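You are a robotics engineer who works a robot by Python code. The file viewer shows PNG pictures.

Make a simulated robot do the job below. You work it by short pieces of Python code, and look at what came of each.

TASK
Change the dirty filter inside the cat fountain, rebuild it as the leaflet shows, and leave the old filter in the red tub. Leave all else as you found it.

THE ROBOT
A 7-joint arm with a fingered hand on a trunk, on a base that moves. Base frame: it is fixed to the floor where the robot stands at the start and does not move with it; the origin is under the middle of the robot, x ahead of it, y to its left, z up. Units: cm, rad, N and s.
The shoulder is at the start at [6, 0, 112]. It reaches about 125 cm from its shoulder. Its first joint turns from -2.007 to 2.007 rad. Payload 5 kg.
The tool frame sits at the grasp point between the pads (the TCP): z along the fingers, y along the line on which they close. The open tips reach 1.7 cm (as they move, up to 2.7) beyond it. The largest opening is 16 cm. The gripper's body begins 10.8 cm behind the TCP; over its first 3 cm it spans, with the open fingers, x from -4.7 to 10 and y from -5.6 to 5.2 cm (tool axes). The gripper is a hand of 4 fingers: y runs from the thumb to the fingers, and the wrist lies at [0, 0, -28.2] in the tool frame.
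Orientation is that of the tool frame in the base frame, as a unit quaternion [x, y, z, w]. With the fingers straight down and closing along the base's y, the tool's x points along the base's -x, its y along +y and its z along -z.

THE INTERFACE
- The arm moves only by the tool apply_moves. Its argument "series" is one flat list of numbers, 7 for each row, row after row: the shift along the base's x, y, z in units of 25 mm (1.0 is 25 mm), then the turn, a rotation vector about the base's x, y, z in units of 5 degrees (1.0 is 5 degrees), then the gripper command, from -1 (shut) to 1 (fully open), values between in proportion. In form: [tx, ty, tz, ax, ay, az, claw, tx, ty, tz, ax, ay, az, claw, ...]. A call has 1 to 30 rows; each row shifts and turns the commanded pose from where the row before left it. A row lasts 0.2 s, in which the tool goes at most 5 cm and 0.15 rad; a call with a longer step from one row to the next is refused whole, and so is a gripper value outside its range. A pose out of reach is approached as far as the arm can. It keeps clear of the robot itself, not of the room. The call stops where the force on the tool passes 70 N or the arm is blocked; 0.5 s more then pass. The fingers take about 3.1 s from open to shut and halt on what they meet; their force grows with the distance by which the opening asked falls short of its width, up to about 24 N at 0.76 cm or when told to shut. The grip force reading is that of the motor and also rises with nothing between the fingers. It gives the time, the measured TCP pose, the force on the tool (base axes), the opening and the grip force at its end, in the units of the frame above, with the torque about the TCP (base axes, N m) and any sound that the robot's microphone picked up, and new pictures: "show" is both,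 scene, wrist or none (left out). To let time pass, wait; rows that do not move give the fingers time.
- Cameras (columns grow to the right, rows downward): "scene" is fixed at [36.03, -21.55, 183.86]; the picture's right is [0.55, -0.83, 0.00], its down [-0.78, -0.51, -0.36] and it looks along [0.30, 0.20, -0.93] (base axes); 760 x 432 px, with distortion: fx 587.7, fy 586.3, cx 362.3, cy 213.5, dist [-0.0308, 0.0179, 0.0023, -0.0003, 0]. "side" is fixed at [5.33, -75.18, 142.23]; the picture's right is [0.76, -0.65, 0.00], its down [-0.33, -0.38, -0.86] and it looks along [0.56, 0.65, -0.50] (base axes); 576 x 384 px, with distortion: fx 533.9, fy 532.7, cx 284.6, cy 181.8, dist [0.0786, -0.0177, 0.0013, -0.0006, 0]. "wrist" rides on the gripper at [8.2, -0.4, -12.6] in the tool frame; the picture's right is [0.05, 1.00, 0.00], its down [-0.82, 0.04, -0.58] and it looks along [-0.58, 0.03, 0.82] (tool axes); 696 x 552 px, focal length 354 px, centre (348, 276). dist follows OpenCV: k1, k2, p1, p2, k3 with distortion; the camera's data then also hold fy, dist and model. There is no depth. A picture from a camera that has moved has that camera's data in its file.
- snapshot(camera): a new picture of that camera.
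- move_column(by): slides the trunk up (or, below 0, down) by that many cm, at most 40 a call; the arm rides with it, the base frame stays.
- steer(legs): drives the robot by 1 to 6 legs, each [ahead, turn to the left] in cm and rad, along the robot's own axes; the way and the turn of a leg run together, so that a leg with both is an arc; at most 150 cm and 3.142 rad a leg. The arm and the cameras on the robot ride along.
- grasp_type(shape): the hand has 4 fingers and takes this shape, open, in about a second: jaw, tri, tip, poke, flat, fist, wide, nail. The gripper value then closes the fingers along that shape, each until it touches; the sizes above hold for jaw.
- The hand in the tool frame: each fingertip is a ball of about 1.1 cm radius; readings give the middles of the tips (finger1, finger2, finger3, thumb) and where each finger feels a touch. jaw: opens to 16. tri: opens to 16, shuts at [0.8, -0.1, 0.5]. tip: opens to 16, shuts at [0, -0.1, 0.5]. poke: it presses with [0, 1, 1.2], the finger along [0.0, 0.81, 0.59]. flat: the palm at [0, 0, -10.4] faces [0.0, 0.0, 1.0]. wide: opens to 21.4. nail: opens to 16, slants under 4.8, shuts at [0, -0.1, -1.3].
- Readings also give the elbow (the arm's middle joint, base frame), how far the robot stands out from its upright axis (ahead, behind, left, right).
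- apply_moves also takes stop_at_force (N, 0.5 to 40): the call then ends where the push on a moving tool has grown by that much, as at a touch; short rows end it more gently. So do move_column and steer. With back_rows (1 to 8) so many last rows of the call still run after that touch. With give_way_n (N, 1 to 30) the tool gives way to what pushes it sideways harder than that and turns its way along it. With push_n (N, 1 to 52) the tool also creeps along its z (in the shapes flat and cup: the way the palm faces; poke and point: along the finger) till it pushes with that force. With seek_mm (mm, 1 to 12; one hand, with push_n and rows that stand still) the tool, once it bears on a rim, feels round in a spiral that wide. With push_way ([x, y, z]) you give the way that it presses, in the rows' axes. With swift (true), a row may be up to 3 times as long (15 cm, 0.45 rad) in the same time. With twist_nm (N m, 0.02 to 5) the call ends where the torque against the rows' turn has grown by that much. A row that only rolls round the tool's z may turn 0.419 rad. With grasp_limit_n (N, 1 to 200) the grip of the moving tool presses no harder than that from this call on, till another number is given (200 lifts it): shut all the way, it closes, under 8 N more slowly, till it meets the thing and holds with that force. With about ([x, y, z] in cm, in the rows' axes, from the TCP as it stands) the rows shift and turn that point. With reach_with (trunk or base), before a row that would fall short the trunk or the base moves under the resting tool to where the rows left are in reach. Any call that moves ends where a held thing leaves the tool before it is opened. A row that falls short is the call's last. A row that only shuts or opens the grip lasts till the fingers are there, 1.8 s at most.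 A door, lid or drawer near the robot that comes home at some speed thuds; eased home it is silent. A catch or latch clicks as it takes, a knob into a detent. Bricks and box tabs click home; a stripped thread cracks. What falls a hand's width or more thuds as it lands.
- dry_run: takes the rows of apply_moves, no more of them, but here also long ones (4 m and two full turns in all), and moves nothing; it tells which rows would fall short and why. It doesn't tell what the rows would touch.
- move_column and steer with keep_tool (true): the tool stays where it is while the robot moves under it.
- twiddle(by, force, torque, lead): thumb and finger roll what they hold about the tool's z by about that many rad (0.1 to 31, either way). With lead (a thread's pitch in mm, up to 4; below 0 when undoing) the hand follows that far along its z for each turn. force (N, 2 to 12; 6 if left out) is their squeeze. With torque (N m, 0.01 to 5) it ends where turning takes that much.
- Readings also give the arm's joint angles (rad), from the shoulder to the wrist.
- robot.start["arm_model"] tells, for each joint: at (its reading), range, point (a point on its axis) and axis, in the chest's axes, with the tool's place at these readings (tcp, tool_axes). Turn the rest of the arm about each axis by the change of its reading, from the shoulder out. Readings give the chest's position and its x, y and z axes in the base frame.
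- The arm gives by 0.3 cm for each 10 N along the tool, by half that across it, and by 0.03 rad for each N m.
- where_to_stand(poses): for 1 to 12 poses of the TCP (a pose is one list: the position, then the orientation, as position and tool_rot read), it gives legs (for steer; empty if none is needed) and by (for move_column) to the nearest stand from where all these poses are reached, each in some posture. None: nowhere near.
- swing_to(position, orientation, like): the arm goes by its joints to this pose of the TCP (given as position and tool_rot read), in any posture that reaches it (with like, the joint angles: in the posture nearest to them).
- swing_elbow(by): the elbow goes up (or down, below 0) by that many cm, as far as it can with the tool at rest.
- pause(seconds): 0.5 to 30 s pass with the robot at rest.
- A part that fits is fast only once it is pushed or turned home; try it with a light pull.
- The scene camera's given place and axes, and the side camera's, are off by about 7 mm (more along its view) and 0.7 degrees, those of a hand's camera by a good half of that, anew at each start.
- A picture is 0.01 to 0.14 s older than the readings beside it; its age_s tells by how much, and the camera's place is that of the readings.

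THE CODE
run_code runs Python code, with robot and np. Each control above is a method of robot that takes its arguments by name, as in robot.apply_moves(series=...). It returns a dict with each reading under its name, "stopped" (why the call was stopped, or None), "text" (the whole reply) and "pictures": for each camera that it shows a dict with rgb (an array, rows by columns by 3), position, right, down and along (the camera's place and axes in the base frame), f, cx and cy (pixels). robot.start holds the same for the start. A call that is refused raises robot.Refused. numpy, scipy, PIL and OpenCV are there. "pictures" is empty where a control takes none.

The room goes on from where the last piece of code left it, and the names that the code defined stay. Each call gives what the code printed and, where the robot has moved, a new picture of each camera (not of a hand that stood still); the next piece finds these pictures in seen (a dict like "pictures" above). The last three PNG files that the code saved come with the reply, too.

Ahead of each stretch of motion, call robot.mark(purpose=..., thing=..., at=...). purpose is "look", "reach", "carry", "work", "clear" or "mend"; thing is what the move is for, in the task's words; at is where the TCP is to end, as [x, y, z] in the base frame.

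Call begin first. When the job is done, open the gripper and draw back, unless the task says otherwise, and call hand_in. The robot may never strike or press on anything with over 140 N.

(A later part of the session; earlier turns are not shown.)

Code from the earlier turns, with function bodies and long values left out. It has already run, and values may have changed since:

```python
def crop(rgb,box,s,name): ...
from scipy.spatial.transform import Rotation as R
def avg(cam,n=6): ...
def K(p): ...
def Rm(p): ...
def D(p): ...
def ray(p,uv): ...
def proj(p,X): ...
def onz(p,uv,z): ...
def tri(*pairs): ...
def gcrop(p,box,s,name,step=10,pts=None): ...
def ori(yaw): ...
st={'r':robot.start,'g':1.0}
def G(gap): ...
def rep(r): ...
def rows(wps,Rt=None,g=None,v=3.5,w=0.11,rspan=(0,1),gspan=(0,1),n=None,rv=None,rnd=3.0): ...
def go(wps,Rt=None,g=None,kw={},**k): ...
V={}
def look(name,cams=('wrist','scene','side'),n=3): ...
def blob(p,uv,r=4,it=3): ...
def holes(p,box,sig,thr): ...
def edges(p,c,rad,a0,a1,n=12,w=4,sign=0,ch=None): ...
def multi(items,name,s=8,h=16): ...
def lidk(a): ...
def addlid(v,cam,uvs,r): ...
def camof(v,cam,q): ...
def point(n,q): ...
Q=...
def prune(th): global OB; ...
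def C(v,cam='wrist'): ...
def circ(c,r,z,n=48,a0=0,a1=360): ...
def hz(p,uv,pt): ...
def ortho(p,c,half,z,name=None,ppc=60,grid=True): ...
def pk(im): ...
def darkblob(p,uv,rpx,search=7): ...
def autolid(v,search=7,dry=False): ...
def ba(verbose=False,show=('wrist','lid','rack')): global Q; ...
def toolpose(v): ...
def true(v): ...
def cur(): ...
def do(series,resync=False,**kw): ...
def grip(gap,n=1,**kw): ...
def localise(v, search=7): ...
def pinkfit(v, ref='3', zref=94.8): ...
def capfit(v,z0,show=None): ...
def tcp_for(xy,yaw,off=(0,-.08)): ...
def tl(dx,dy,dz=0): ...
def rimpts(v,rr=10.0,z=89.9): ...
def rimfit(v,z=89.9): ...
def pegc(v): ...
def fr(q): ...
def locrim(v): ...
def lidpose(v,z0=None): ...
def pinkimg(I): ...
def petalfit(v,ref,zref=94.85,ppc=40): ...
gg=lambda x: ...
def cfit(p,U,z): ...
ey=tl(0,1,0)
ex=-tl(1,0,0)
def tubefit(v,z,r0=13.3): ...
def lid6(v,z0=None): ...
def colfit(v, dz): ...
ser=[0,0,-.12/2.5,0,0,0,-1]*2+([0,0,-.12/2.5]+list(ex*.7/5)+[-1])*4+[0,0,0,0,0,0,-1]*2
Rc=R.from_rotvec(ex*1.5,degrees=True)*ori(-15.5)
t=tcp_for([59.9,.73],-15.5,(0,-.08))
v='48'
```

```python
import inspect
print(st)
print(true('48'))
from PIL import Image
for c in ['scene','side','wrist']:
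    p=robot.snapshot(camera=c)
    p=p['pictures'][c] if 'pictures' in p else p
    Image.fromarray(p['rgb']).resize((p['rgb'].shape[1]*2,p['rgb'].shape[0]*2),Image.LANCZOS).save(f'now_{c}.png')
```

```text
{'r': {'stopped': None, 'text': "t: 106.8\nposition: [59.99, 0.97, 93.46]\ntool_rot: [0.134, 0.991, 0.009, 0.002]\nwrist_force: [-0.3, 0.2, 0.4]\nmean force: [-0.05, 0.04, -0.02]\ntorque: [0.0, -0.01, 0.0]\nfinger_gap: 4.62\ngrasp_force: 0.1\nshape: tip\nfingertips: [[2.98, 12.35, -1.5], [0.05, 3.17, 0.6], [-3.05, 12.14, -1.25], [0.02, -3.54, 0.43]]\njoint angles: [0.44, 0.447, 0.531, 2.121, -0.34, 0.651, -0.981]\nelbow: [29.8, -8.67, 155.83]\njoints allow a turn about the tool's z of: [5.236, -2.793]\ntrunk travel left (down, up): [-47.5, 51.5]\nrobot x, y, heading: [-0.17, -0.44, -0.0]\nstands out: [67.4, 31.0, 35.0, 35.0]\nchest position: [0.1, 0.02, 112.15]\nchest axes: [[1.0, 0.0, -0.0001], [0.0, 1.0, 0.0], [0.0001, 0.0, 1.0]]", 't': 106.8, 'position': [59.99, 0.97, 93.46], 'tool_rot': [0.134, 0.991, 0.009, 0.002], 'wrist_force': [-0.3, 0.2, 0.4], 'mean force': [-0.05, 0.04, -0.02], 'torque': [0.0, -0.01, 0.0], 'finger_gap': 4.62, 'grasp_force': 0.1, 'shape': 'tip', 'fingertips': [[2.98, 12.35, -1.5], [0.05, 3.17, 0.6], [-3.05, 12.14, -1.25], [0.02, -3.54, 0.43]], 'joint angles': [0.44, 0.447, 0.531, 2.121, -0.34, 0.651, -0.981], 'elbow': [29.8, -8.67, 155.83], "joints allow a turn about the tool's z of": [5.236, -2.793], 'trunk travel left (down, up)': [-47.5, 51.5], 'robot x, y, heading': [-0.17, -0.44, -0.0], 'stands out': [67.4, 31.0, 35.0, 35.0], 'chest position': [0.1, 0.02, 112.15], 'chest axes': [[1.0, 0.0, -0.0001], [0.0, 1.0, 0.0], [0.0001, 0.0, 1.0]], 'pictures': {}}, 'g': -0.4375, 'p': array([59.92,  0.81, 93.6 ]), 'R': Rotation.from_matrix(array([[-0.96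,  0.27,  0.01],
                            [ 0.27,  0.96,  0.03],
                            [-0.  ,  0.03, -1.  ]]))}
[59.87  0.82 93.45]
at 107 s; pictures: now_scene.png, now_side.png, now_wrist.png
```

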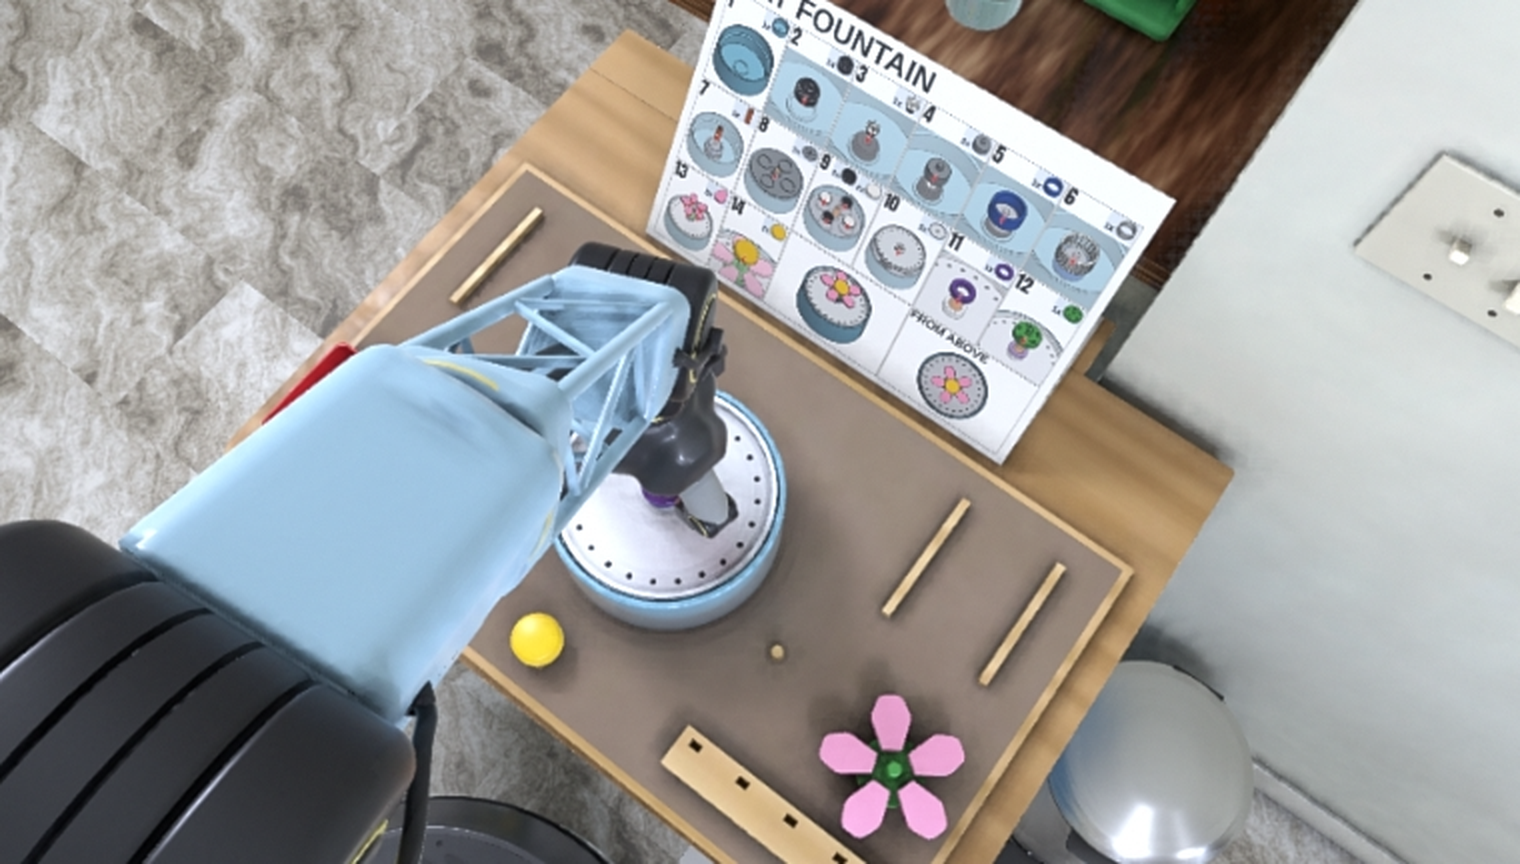

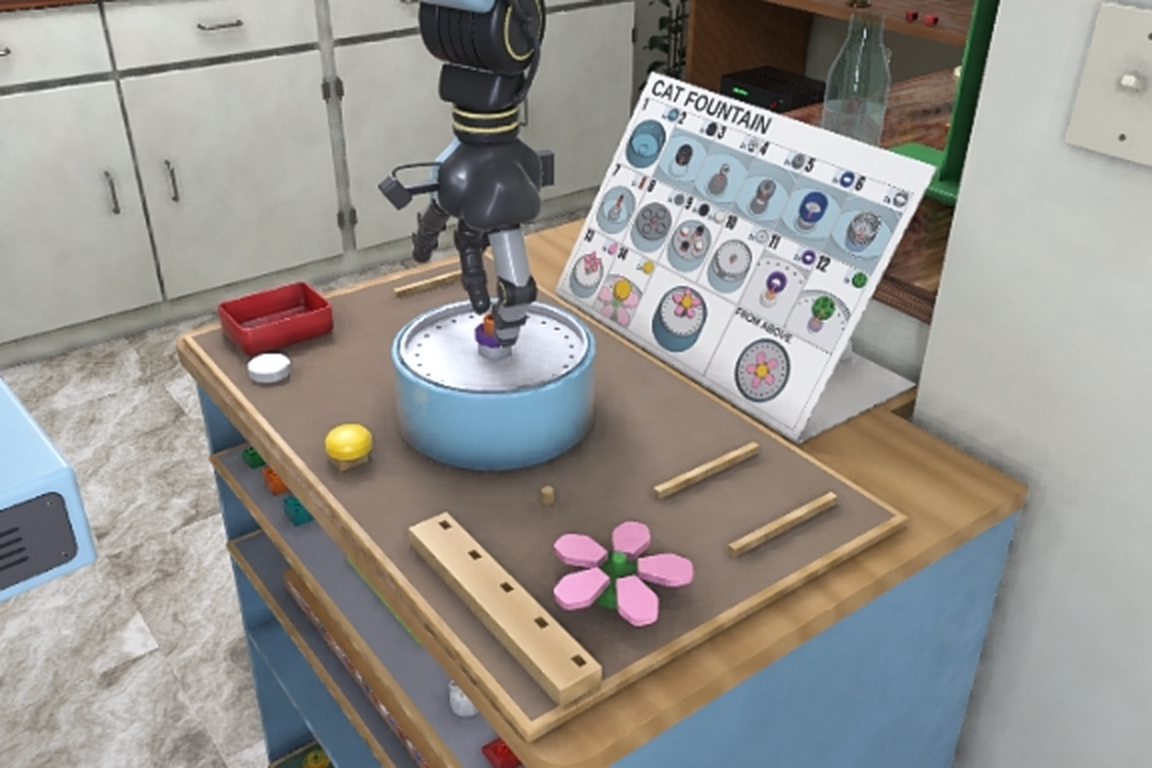

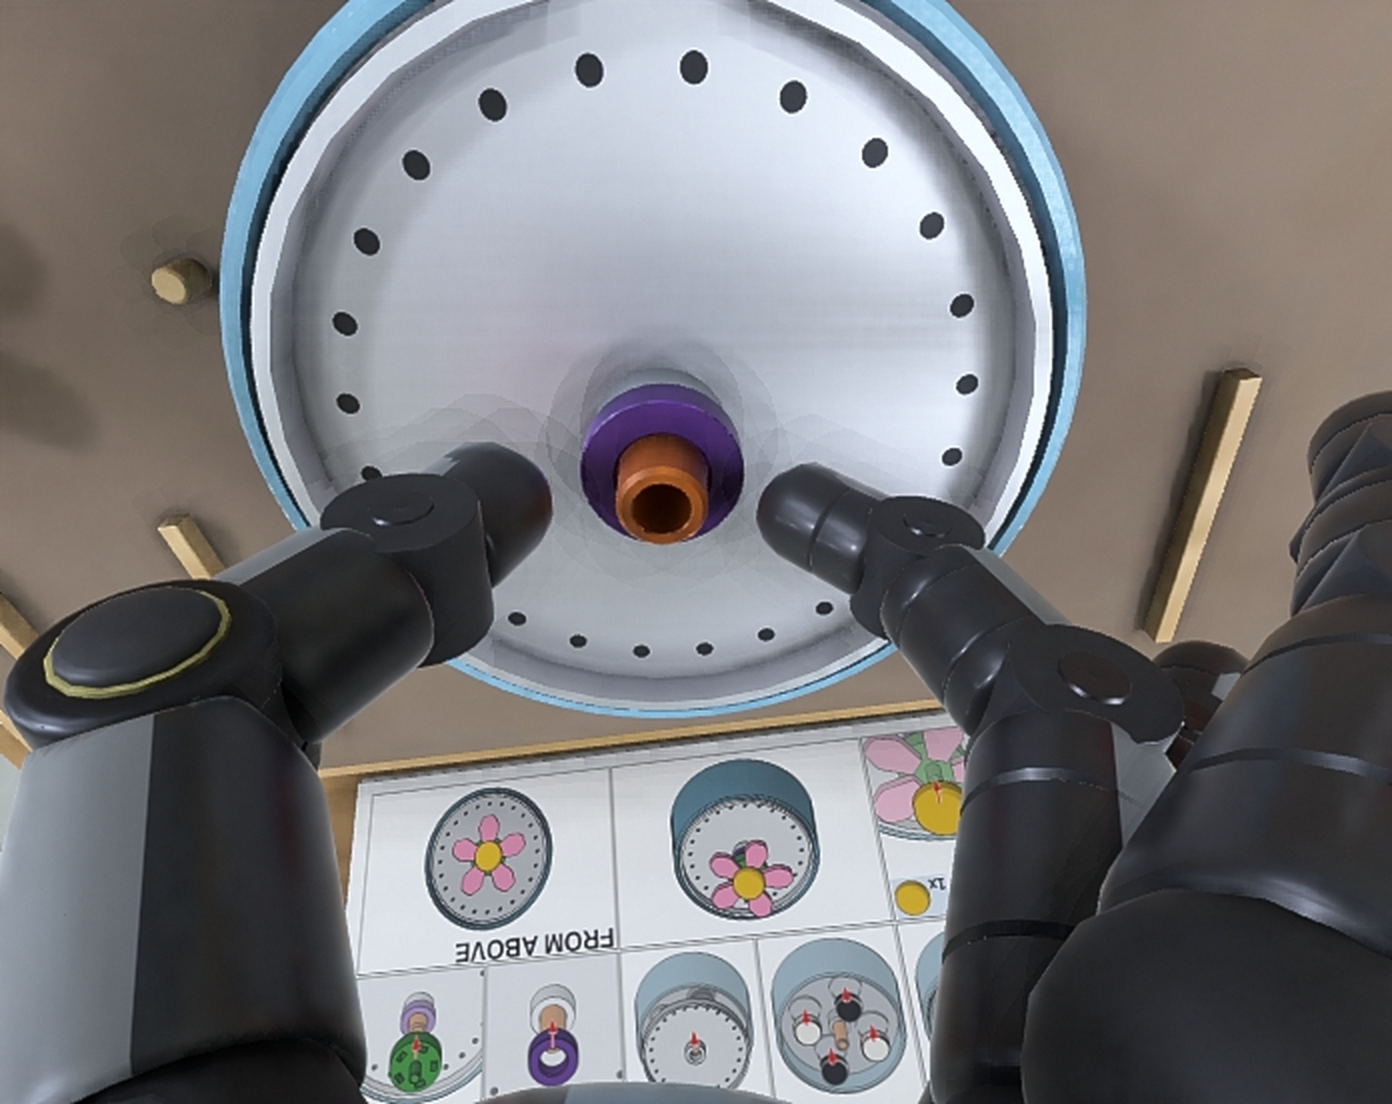

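```python
print(colfit('48',0)); print(ex,ey)
print((st['R']*ori(-15.5).inv()).as_rotvec(degrees=True), (toolpose('48')[1]*ori(-15.5).inv()).as_rotvec(degrees=True) if hasattr(toolpose('48')[1],'inv') else toolpose('48')[1], Q['v48'])
```

```text
(array([59.96,  0.7 , 92.77]), array([-0.39, -0.11]), 'foot', array([60.03,  0.71]))
[ 0.96 -0.27 -0.  ] [0.27 0.96 0.  ]
[ 1.45 -0.4  -0.  ] [[-0.96  0.27  0.01]
 [ 0.27  0.96  0.02]
 [-0.    0.02 -1.  ]] [-0.04 -0.08 -0.06  0.    0.   -0.  ]
at 107 s; pictures: none, as the robot has not moved
```

```python
st['p']=true('48'); st['R']=R.from_matrix(toolpose('48')[1])
Rt=R.from_rotvec(-7*ey,degrees=True)*R.from_rotvec(2*ex,degrees=True)*ori(-15.5)
pin=np.array([59.97,0.70,90.95]); T=pin-Rt.apply([0,-.1,.5]); print(T, 'f1',T+Rt.apply([3,3.6,.6]))
robot.mark(purpose='reach',thing='purple collar',at=[float(x) for x in T])
r=rep(robot.grasp_type(shape='jaw')); st['g']=1
s=rows([T+[0,0,1.2],T+[0,0,.15]],Rt,G(4.9),n=16,rspan=(0,.7),gspan=(0,.68),rnd=.5)
a=np.array(s).reshape(-1,7); print(np.round(st['p'][2]+np.cumsum(a[:,2])*2.5,2), np.round((a[:,6]+1)*8,1))
```

```text
[59.93  0.8  91.45] f1 [58.09  5.06 90.61]
t 107.7 pos [59.99, 0.97, 93.46] rot [  1.03  -0.23 -15.4 ] F [0.0, -0.4, 0.3] T [0.0, 0.01, 0.05] gap 15.95 gf 0.1 stop None
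    fingertips: [[3.0, 9.11, 0.57], [-0.01, 8.83, 0.66], [-2.97, 9.16, 0.58], [0.04, -9.04, 0.53]]
[93.43 93.37 93.28 93.14 92.99 92.83 92.68 92.52 92.37 92.22 92.06 91.91
 91.77 91.68 91.62 91.6 ] [15.  14.  12.9 11.9 10.9  9.9  8.9  7.8  6.8  5.8  4.9  4.9  4.9  4.9
  4.9  4.9]
at 108 s; pictures: scene, wrist, side
```

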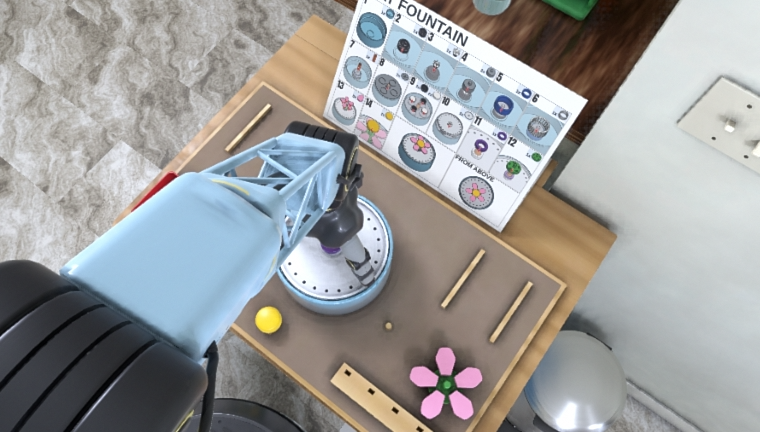

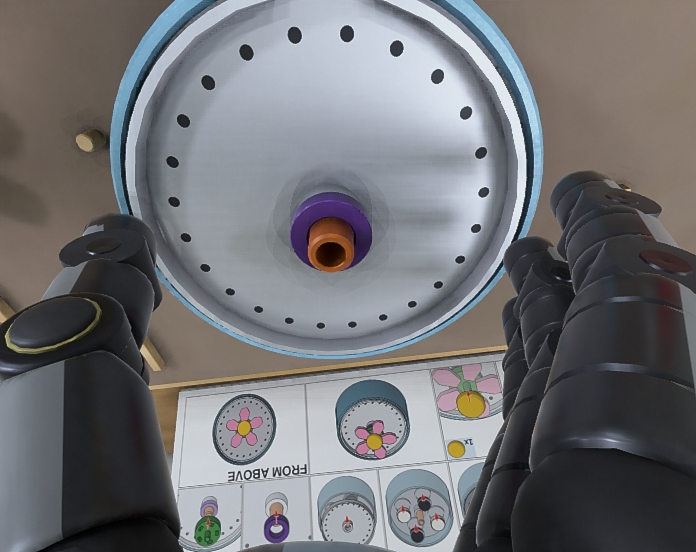

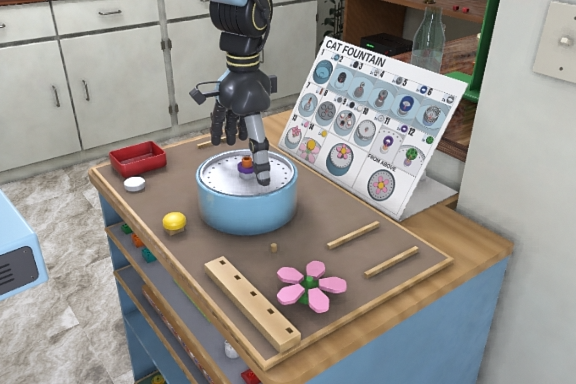

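```python
a=np.array(s).reshape(-1,7); tot=a[:,:3].sum(0); w=np.array([.2,.4,.5,.6,.6,.6,.6,.7,.8,1,1.3,1.7,2,2,1.5,.7]); w/=w.sum()
a[:,:3]=w[:,None]*tot
r=do([float(x) for x in a.ravel()])
look('49'); print(locrim('49'), T)
print(colfit('49',0))
p,Rm_=toolpose('49'); print(true('49')+np.array(r['fingertips'])@Rm_.T)
gcrop(V['49']['wrist'],(200,120,500,360),4,'w.png',20)
gcrop(V['49']['side'],(200,110,300,200),10,'s.png',10)
```

```text
t 111.4 pos [59.93, 0.85, 91.59] rot [  0.81  -6.79 -15.41] F [-0.2, -0.4, -0.6] T [0.02, 0.03, 0.01] gap 4.97 gf 0.0 stop None
    fingertips: [[3.07, 3.46, 0.54], [-0.01, 3.51, 0.61], [-3.0, 3.51, 0.58], [0.01, -3.72, 0.37]]
    joints allow a turn about the tool's z of: [5.411, -2.793]
    est [59.93  0.8  91.6 ] read-est [-0.    0.05 -0.01]
[59.97  0.81 91.57] [59.93  0.8  91.45]
(array([58.61,  1.06, 94.42]), array([0.24, 2.41]), 'foot', array([58.57,  0.68]))
[[58.01  4.96 90.78]
 [60.97  4.19 91.07]
 [63.83  3.39 91.44]
 [59.02 -2.78 91.09]]
at 111 s; pictures: scene, wrist, side, w.png, s.png
```

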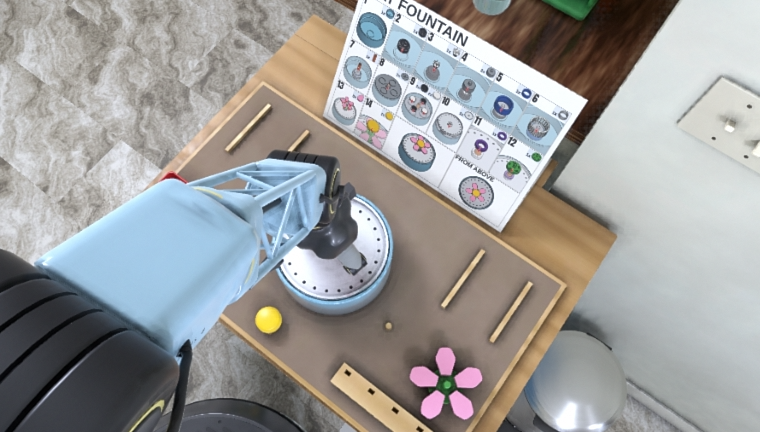

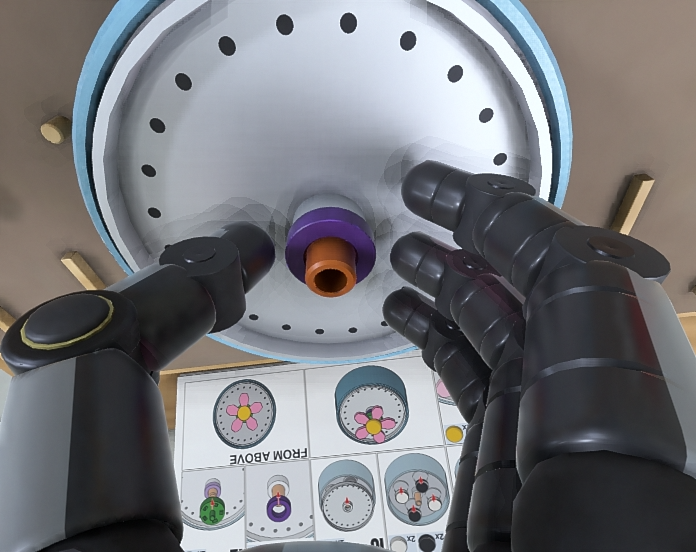

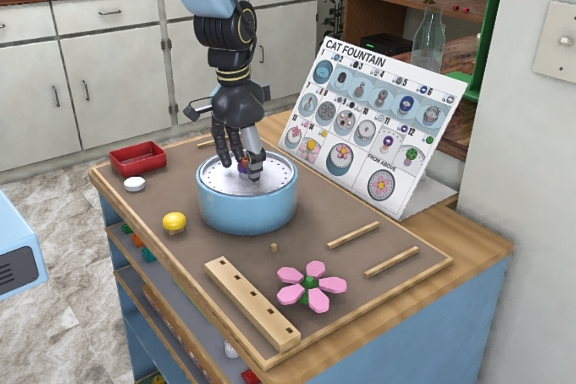

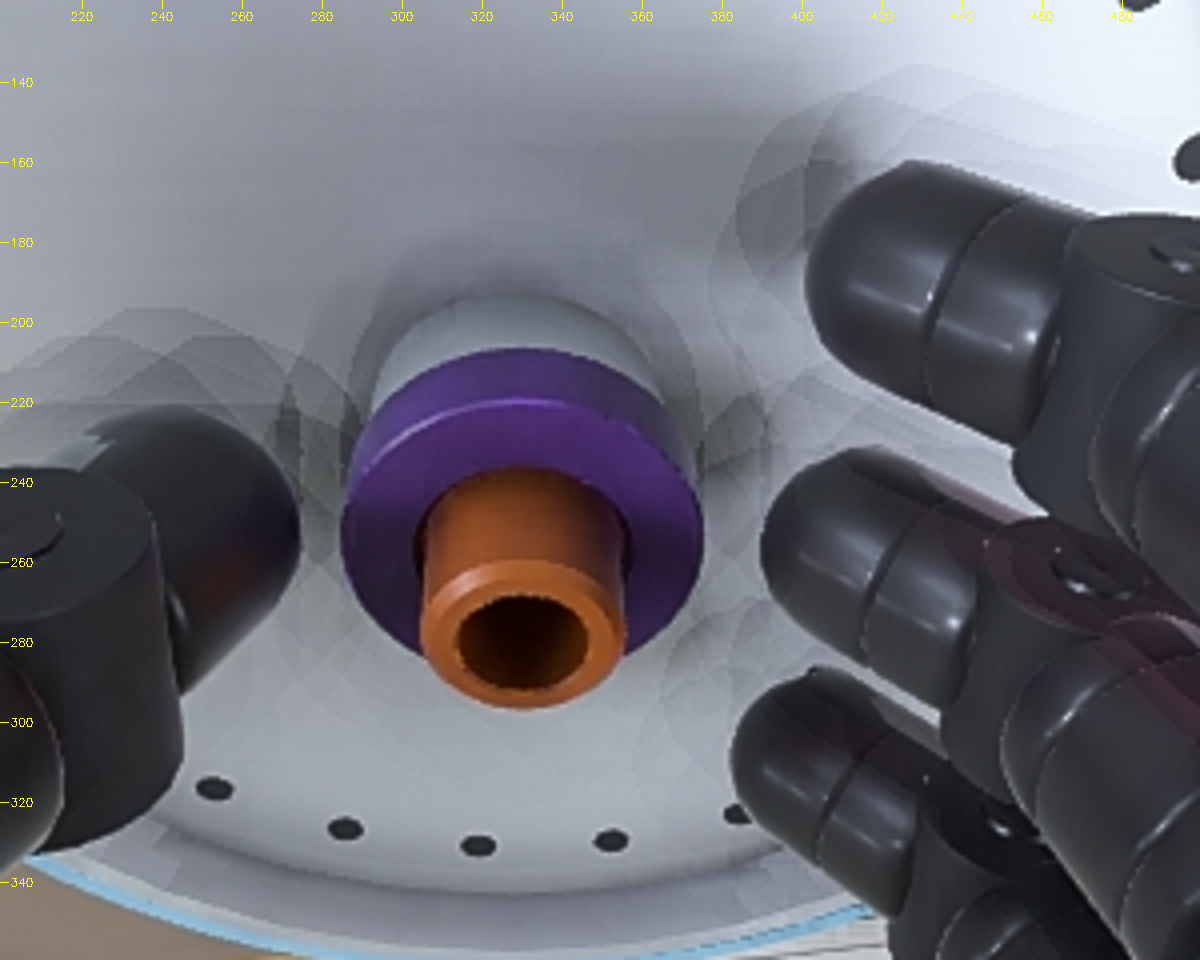

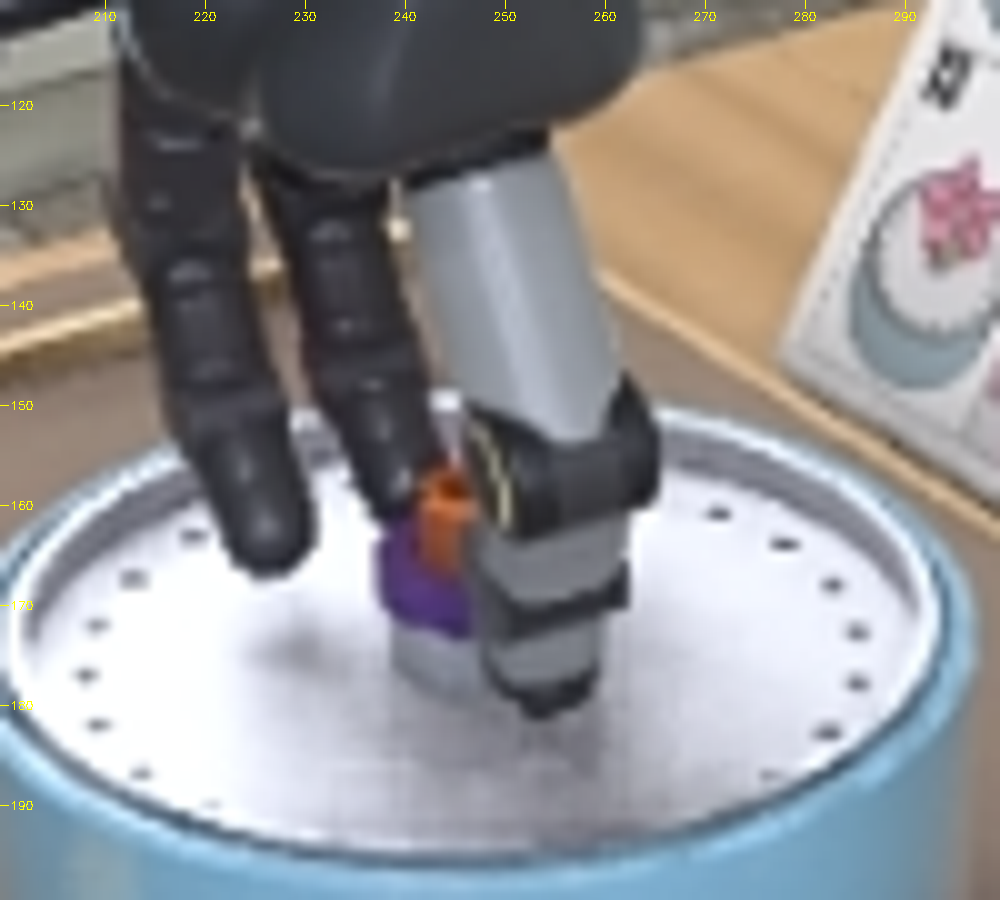

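```python
st['p']=true('49'); st['R']=R.from_matrix(toolpose('49')[1])
Rt=R.from_rotvec(-9.5*ey,degrees=True)*R.from_rotvec(1.8*ex,degrees=True)*ori(-15.5)
pin=np.array([59.97,0.70,90.88]); T=pin-Rt.apply([0,-.1,.5]); print(T)
s=rows([T],Rt,G(3.1),n=6,rspan=(0,.6),gspan=(0,1))
a=np.array(s).reshape(-1,7); tot=a[:,:3].sum(0); a[:,:3]=np.array([.3,.4,.3,0,0,0])[:,None]*tot
a=np.r_[a,[[0,0,0,0,0,0,G(3.1)]]*2]
r=do([float(x) for x in a.ravel()])
look('50'); print(locrim('50'), T)
p,Rm_=toolpose('50'); print(true('50')+np.array(r['fingertips'])@Rm_.T)
gcrop(V['50']['wrist'],(200,120,500,360),4,'w.png',20)
gcrop(V['50']['side'],(200,110,300,200),10,'s.png',10)
```

```text
[59.91  0.8  91.38]
t 113.8 pos [59.89, 0.91, 91.42] rot [  0.69  -9.78 -15.18] F [0.0, 0.4, 1.0] T [0.01, 0.02, -0.04] gap 3.25 gf 3.2 stop None
    mean force: [-1.19, -1.42, 1.31]
    fingertips: [[2.97, 2.64, 0.57], [0.04, 2.93, 0.61], [-2.99, 2.42, 0.61], [0.06, -2.84, 0.4]]
    touch: [-, [0.13, 1.98, 0.61], -, [0.02, -1.73, 0.63]]
    joints allow a turn about the tool's z of: [5.411, -2.793]
    est [59.91  0.8  91.38] read-est [-0.02  0.11  0.04]
[59.92  0.86 91.5 ] [59.91  0.8  91.38]
[[57.88  4.18 90.54]
 [60.75  3.69 91.  ]
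 [63.49  2.4  91.48]
 [59.19 -1.87 91.  ]]
at 114 s; pictures: scene, wrist, side, w.png, s.png
```

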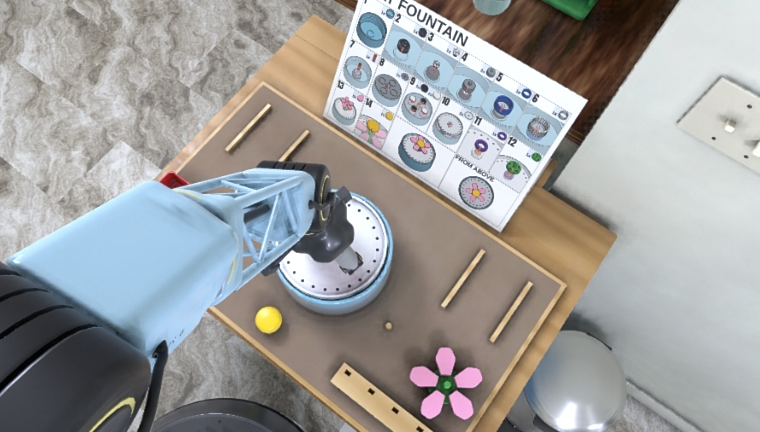

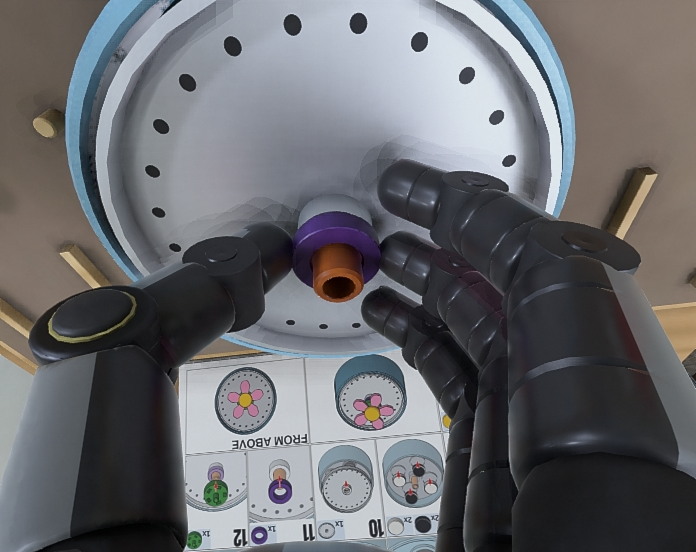

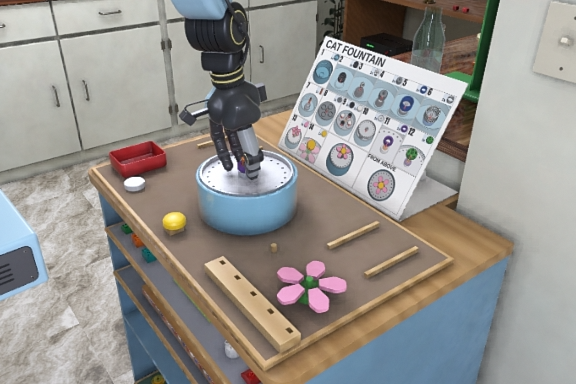

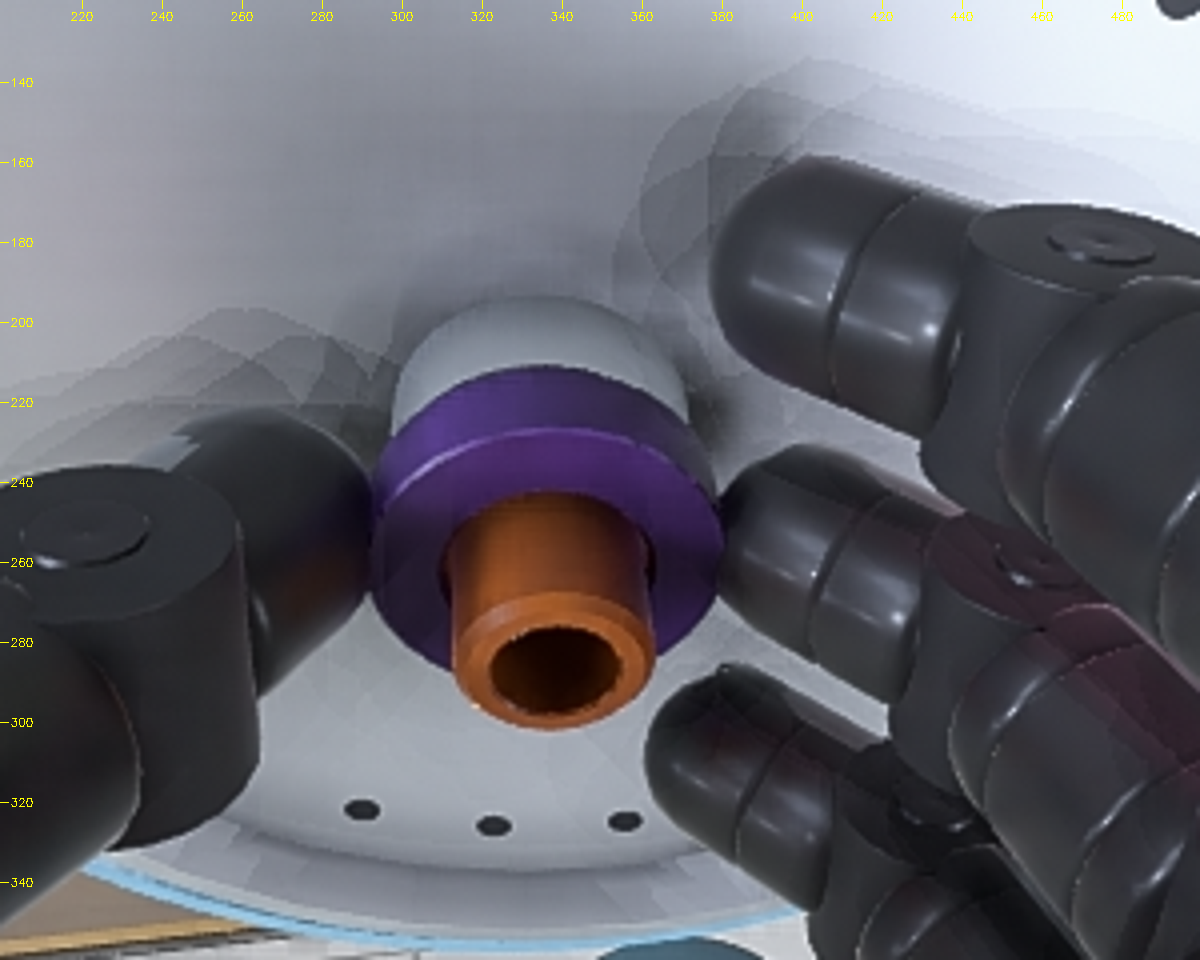

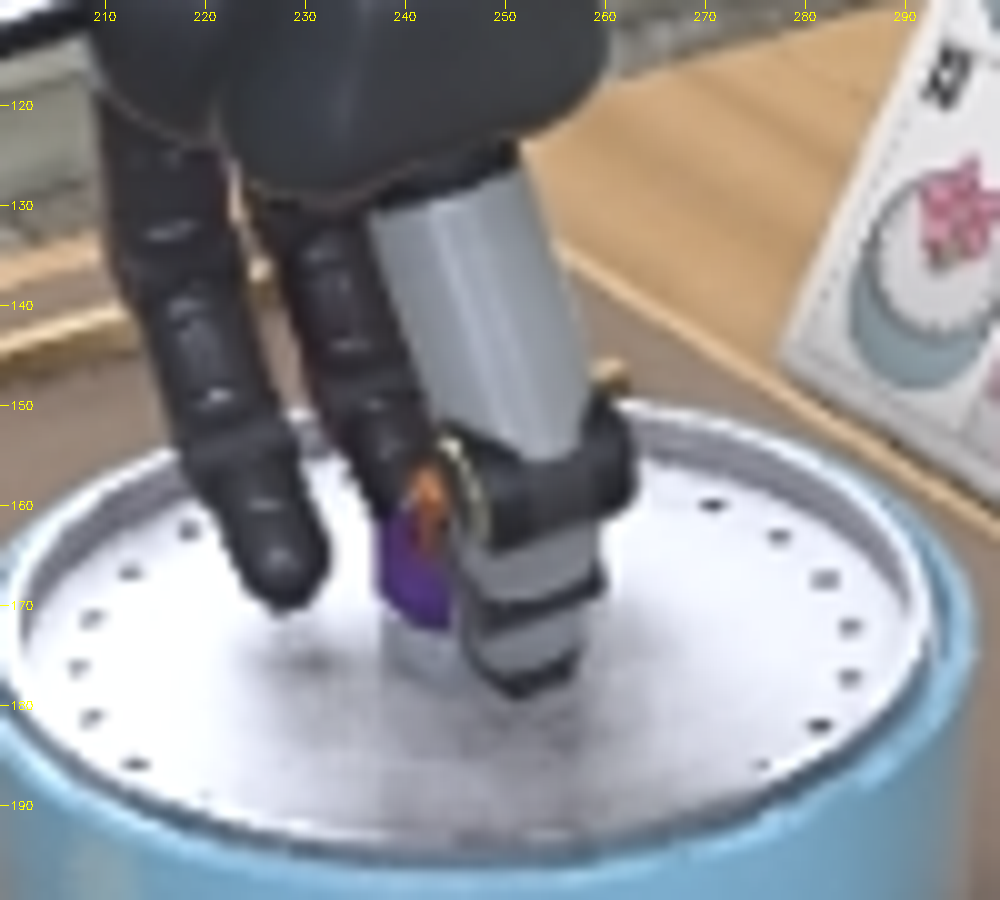

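```python
st['p']=true('50'); st['R']=R.from_matrix(toolpose('50')[1])
d=(-.25*ey-.04*ex)/2.5
s=[]
for k,g in zip((.4,.4,.2,0,0,0),(2.7,2.3,1.9,1.9,1.9,1.9)): s+=list(d*k)+[0,0,0,G(g)]
r=do([float(x) for x in s])
look('51'); print(locrim('51'))
p,Rm_=toolpose('51'); print(true('51')+np.array(r['fingertips'])@Rm_.T)
print(lid6('51'))
gcrop(V['51']['wrist'],(200,120,500,360),4,'w.png',20)
```

```text
t 115.8 pos [59.88, 0.6, 91.51] rot [  0.81  -9.79 -15.31] F [-0.7, -2.5, 1.3] T [0.03, -0.01, -0.01] gap 2.43 gf 18.3 stop None
    mean force: [-0.63, -2.03, 0.71]
    fingertips: [[2.98, 1.41, 0.26], [0.02, 3.07, 0.75], [-3.02, 1.32, 0.3], [-0.01, -2.36, 0.27]]
    touch: [-, [0.03, 2.45, 0.73], -, [0.02, -1.3, 0.38]]
    joints allow a turn about the tool's z of: [5.411, -2.793]
    est [59.81  0.63 91.5 ] read-est [ 0.07 -0.03  0.01]
[59.75  0.6  91.5 ]
[[57.33  2.74 90.79]
 [60.66  3.56 90.87]
 [63.02  1.07 91.76]
 [59.19 -1.68 91.15]]
[ 0.06  0.26 -0.   -0.18  0.47  0.47]
at 116 s; pictures: scene, wrist, side, w.png
```

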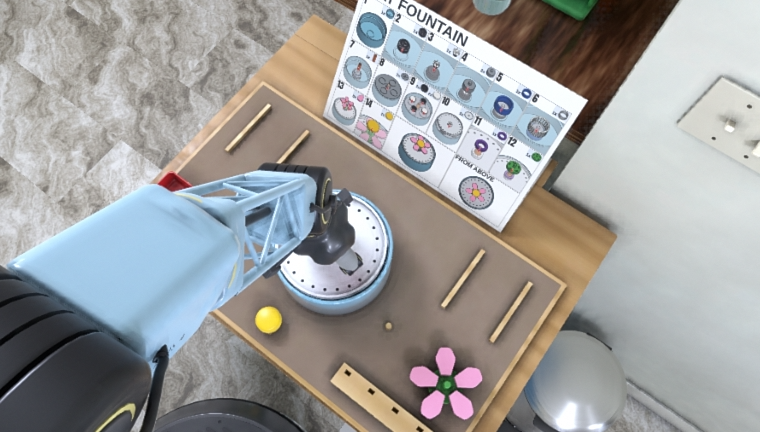

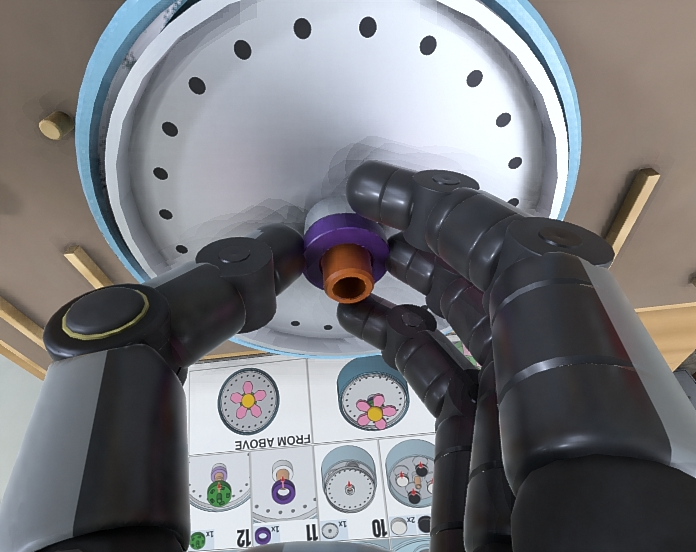

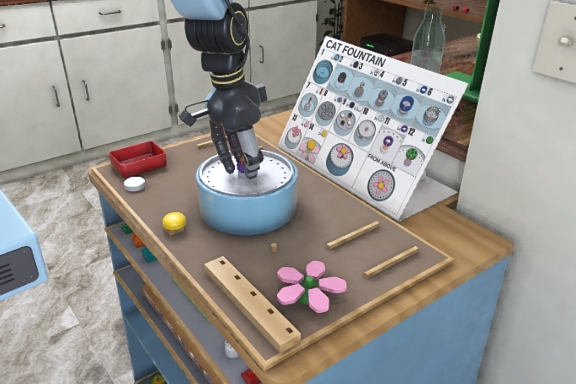

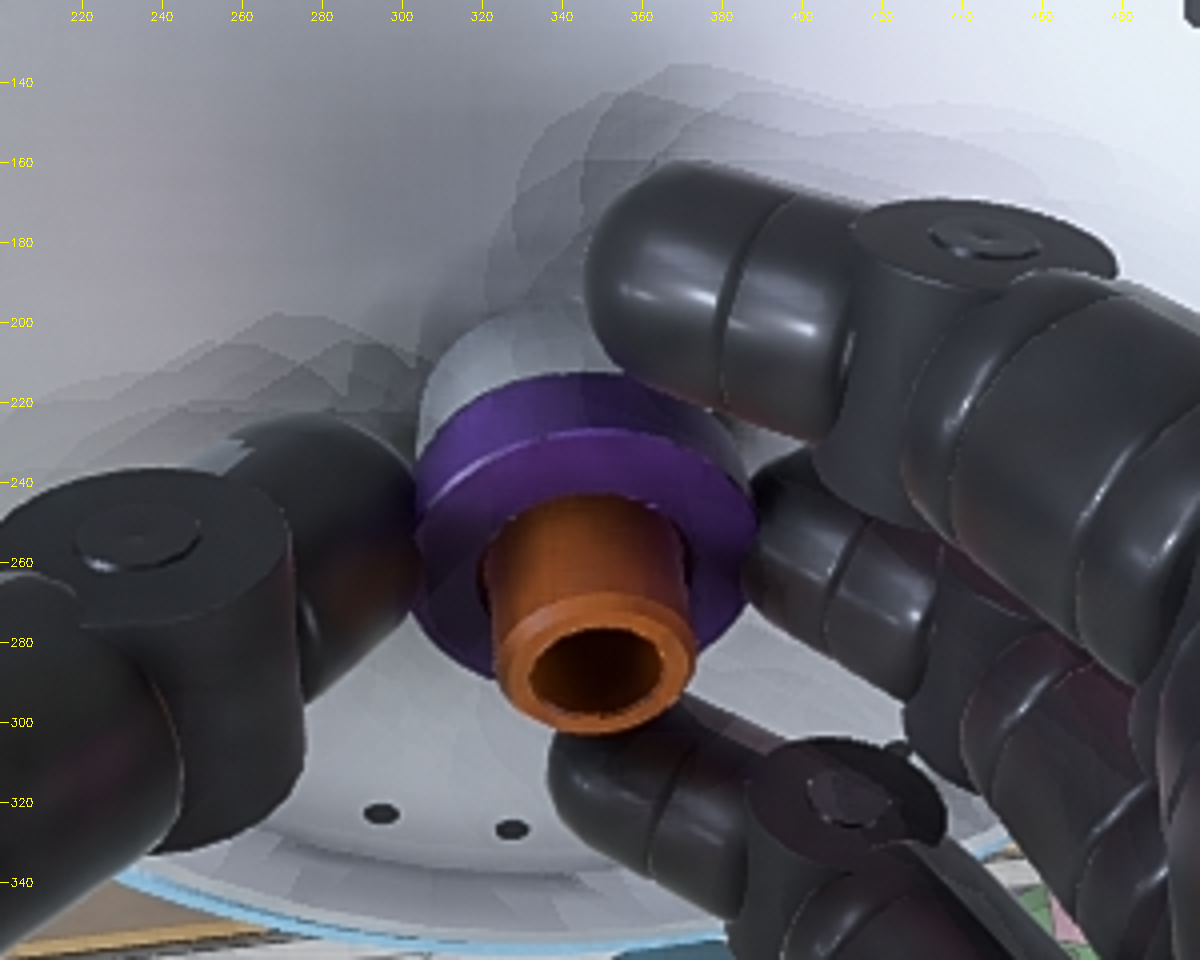

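```python
st['p']=true('51'); st['R']=R.from_matrix(toolpose('51')[1])
def lever(deg,piv_tool,shift=(0,0,0),n=5,g=None,hold=2):
    # rows that turn the hand about tool y through a point (tool axes), point shifted by 'shift'
    p0=st['p'].copy(); R0=st['R']; P0=p0+R0.apply(piv_tool); ax=ey; out=[]; prev=p0; ua=0
    for i in range(1,n+1):
        u=.5-.5*np.cos(np.pi*i/n); Ri=R.from_rotvec(-deg*u*ax,degrees=True)*R0
        pi=P0+np.array(shift)*u-Ri.apply(piv_tool)
        out+=list((pi-prev)/2.5)+list(-deg*(u-ua)*ax/5)+[st['g'] if g is None else g]; prev=pi; ua=u
    out+=[0,0,0,0,0,0,st['g'] if g is None else g]*hold
    return [float(x) for x in out]
print(robot.dry_run(series=lever(25,[0,.4,.5],n=8))['text'])
robot.mark(purpose='work',thing='purple collar',at=[59.5,0.35,91.9])
r=do(lever(9.5,[0,.4,.5],shift=-.3*ey+np.array([0,0,.0]),n=5,hold=3))
look('52'); print(locrim('52'))
p,Rm_=toolpose('52'); print(true('52')+np.array(r['fingertips'])@Rm_.T)
print(lid6('52'))
gcrop(V['52']['wrist'],(200,120,500,360),4,'w.png',20)
gcrop(V['52']['side'],(190,110,300,200),10,'s.png',10)
```

```text
every row is in reach
fingertips at the last pose, as now bent (base frame): [[57.7, 2.7, 89.4], [60.7, 3.7, 90.9], [62.4, 1.3, 92.9], [59.2, -1.5, 91.0]]
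t 117.5 pos [59.67, 0.52, 91.52] rot [ -0.35 -19.63 -15.01] F [0.5, 1.8, 1.6] T [0.11, 0.03, -0.04] gap 2.45 gf 18.0 stop None
    mean force: [0.0, 1.61, 1.81]
    fingertips: [[2.98, 1.6, 0.4], [0.02, 3.07, 0.75], [-2.97, 1.41, 0.38], [-0.01, -2.36, 0.27]]
    touch: [[3.73, 1.23, 1.55], [0.02, 2.41, 0.7], -, [-0.01, -1.31, 0.4]]
    joints allow a turn about the tool's z of: [5.585, -2.967]
    est [59.6   0.33 91.48] read-est [0.07 0.19 0.04]
[59.63  0.39 91.49]
[[57.46  2.67 90.18]
 [60.64  3.33 90.89]
 [62.81  0.99 92.17]
 [59.12 -1.9  91.15]]
[ 0.06  0.15  0.06 -0.92 -1.95  0.3 ]
at 118 s; pictures: scene, wrist, side, w.png, s.png
```

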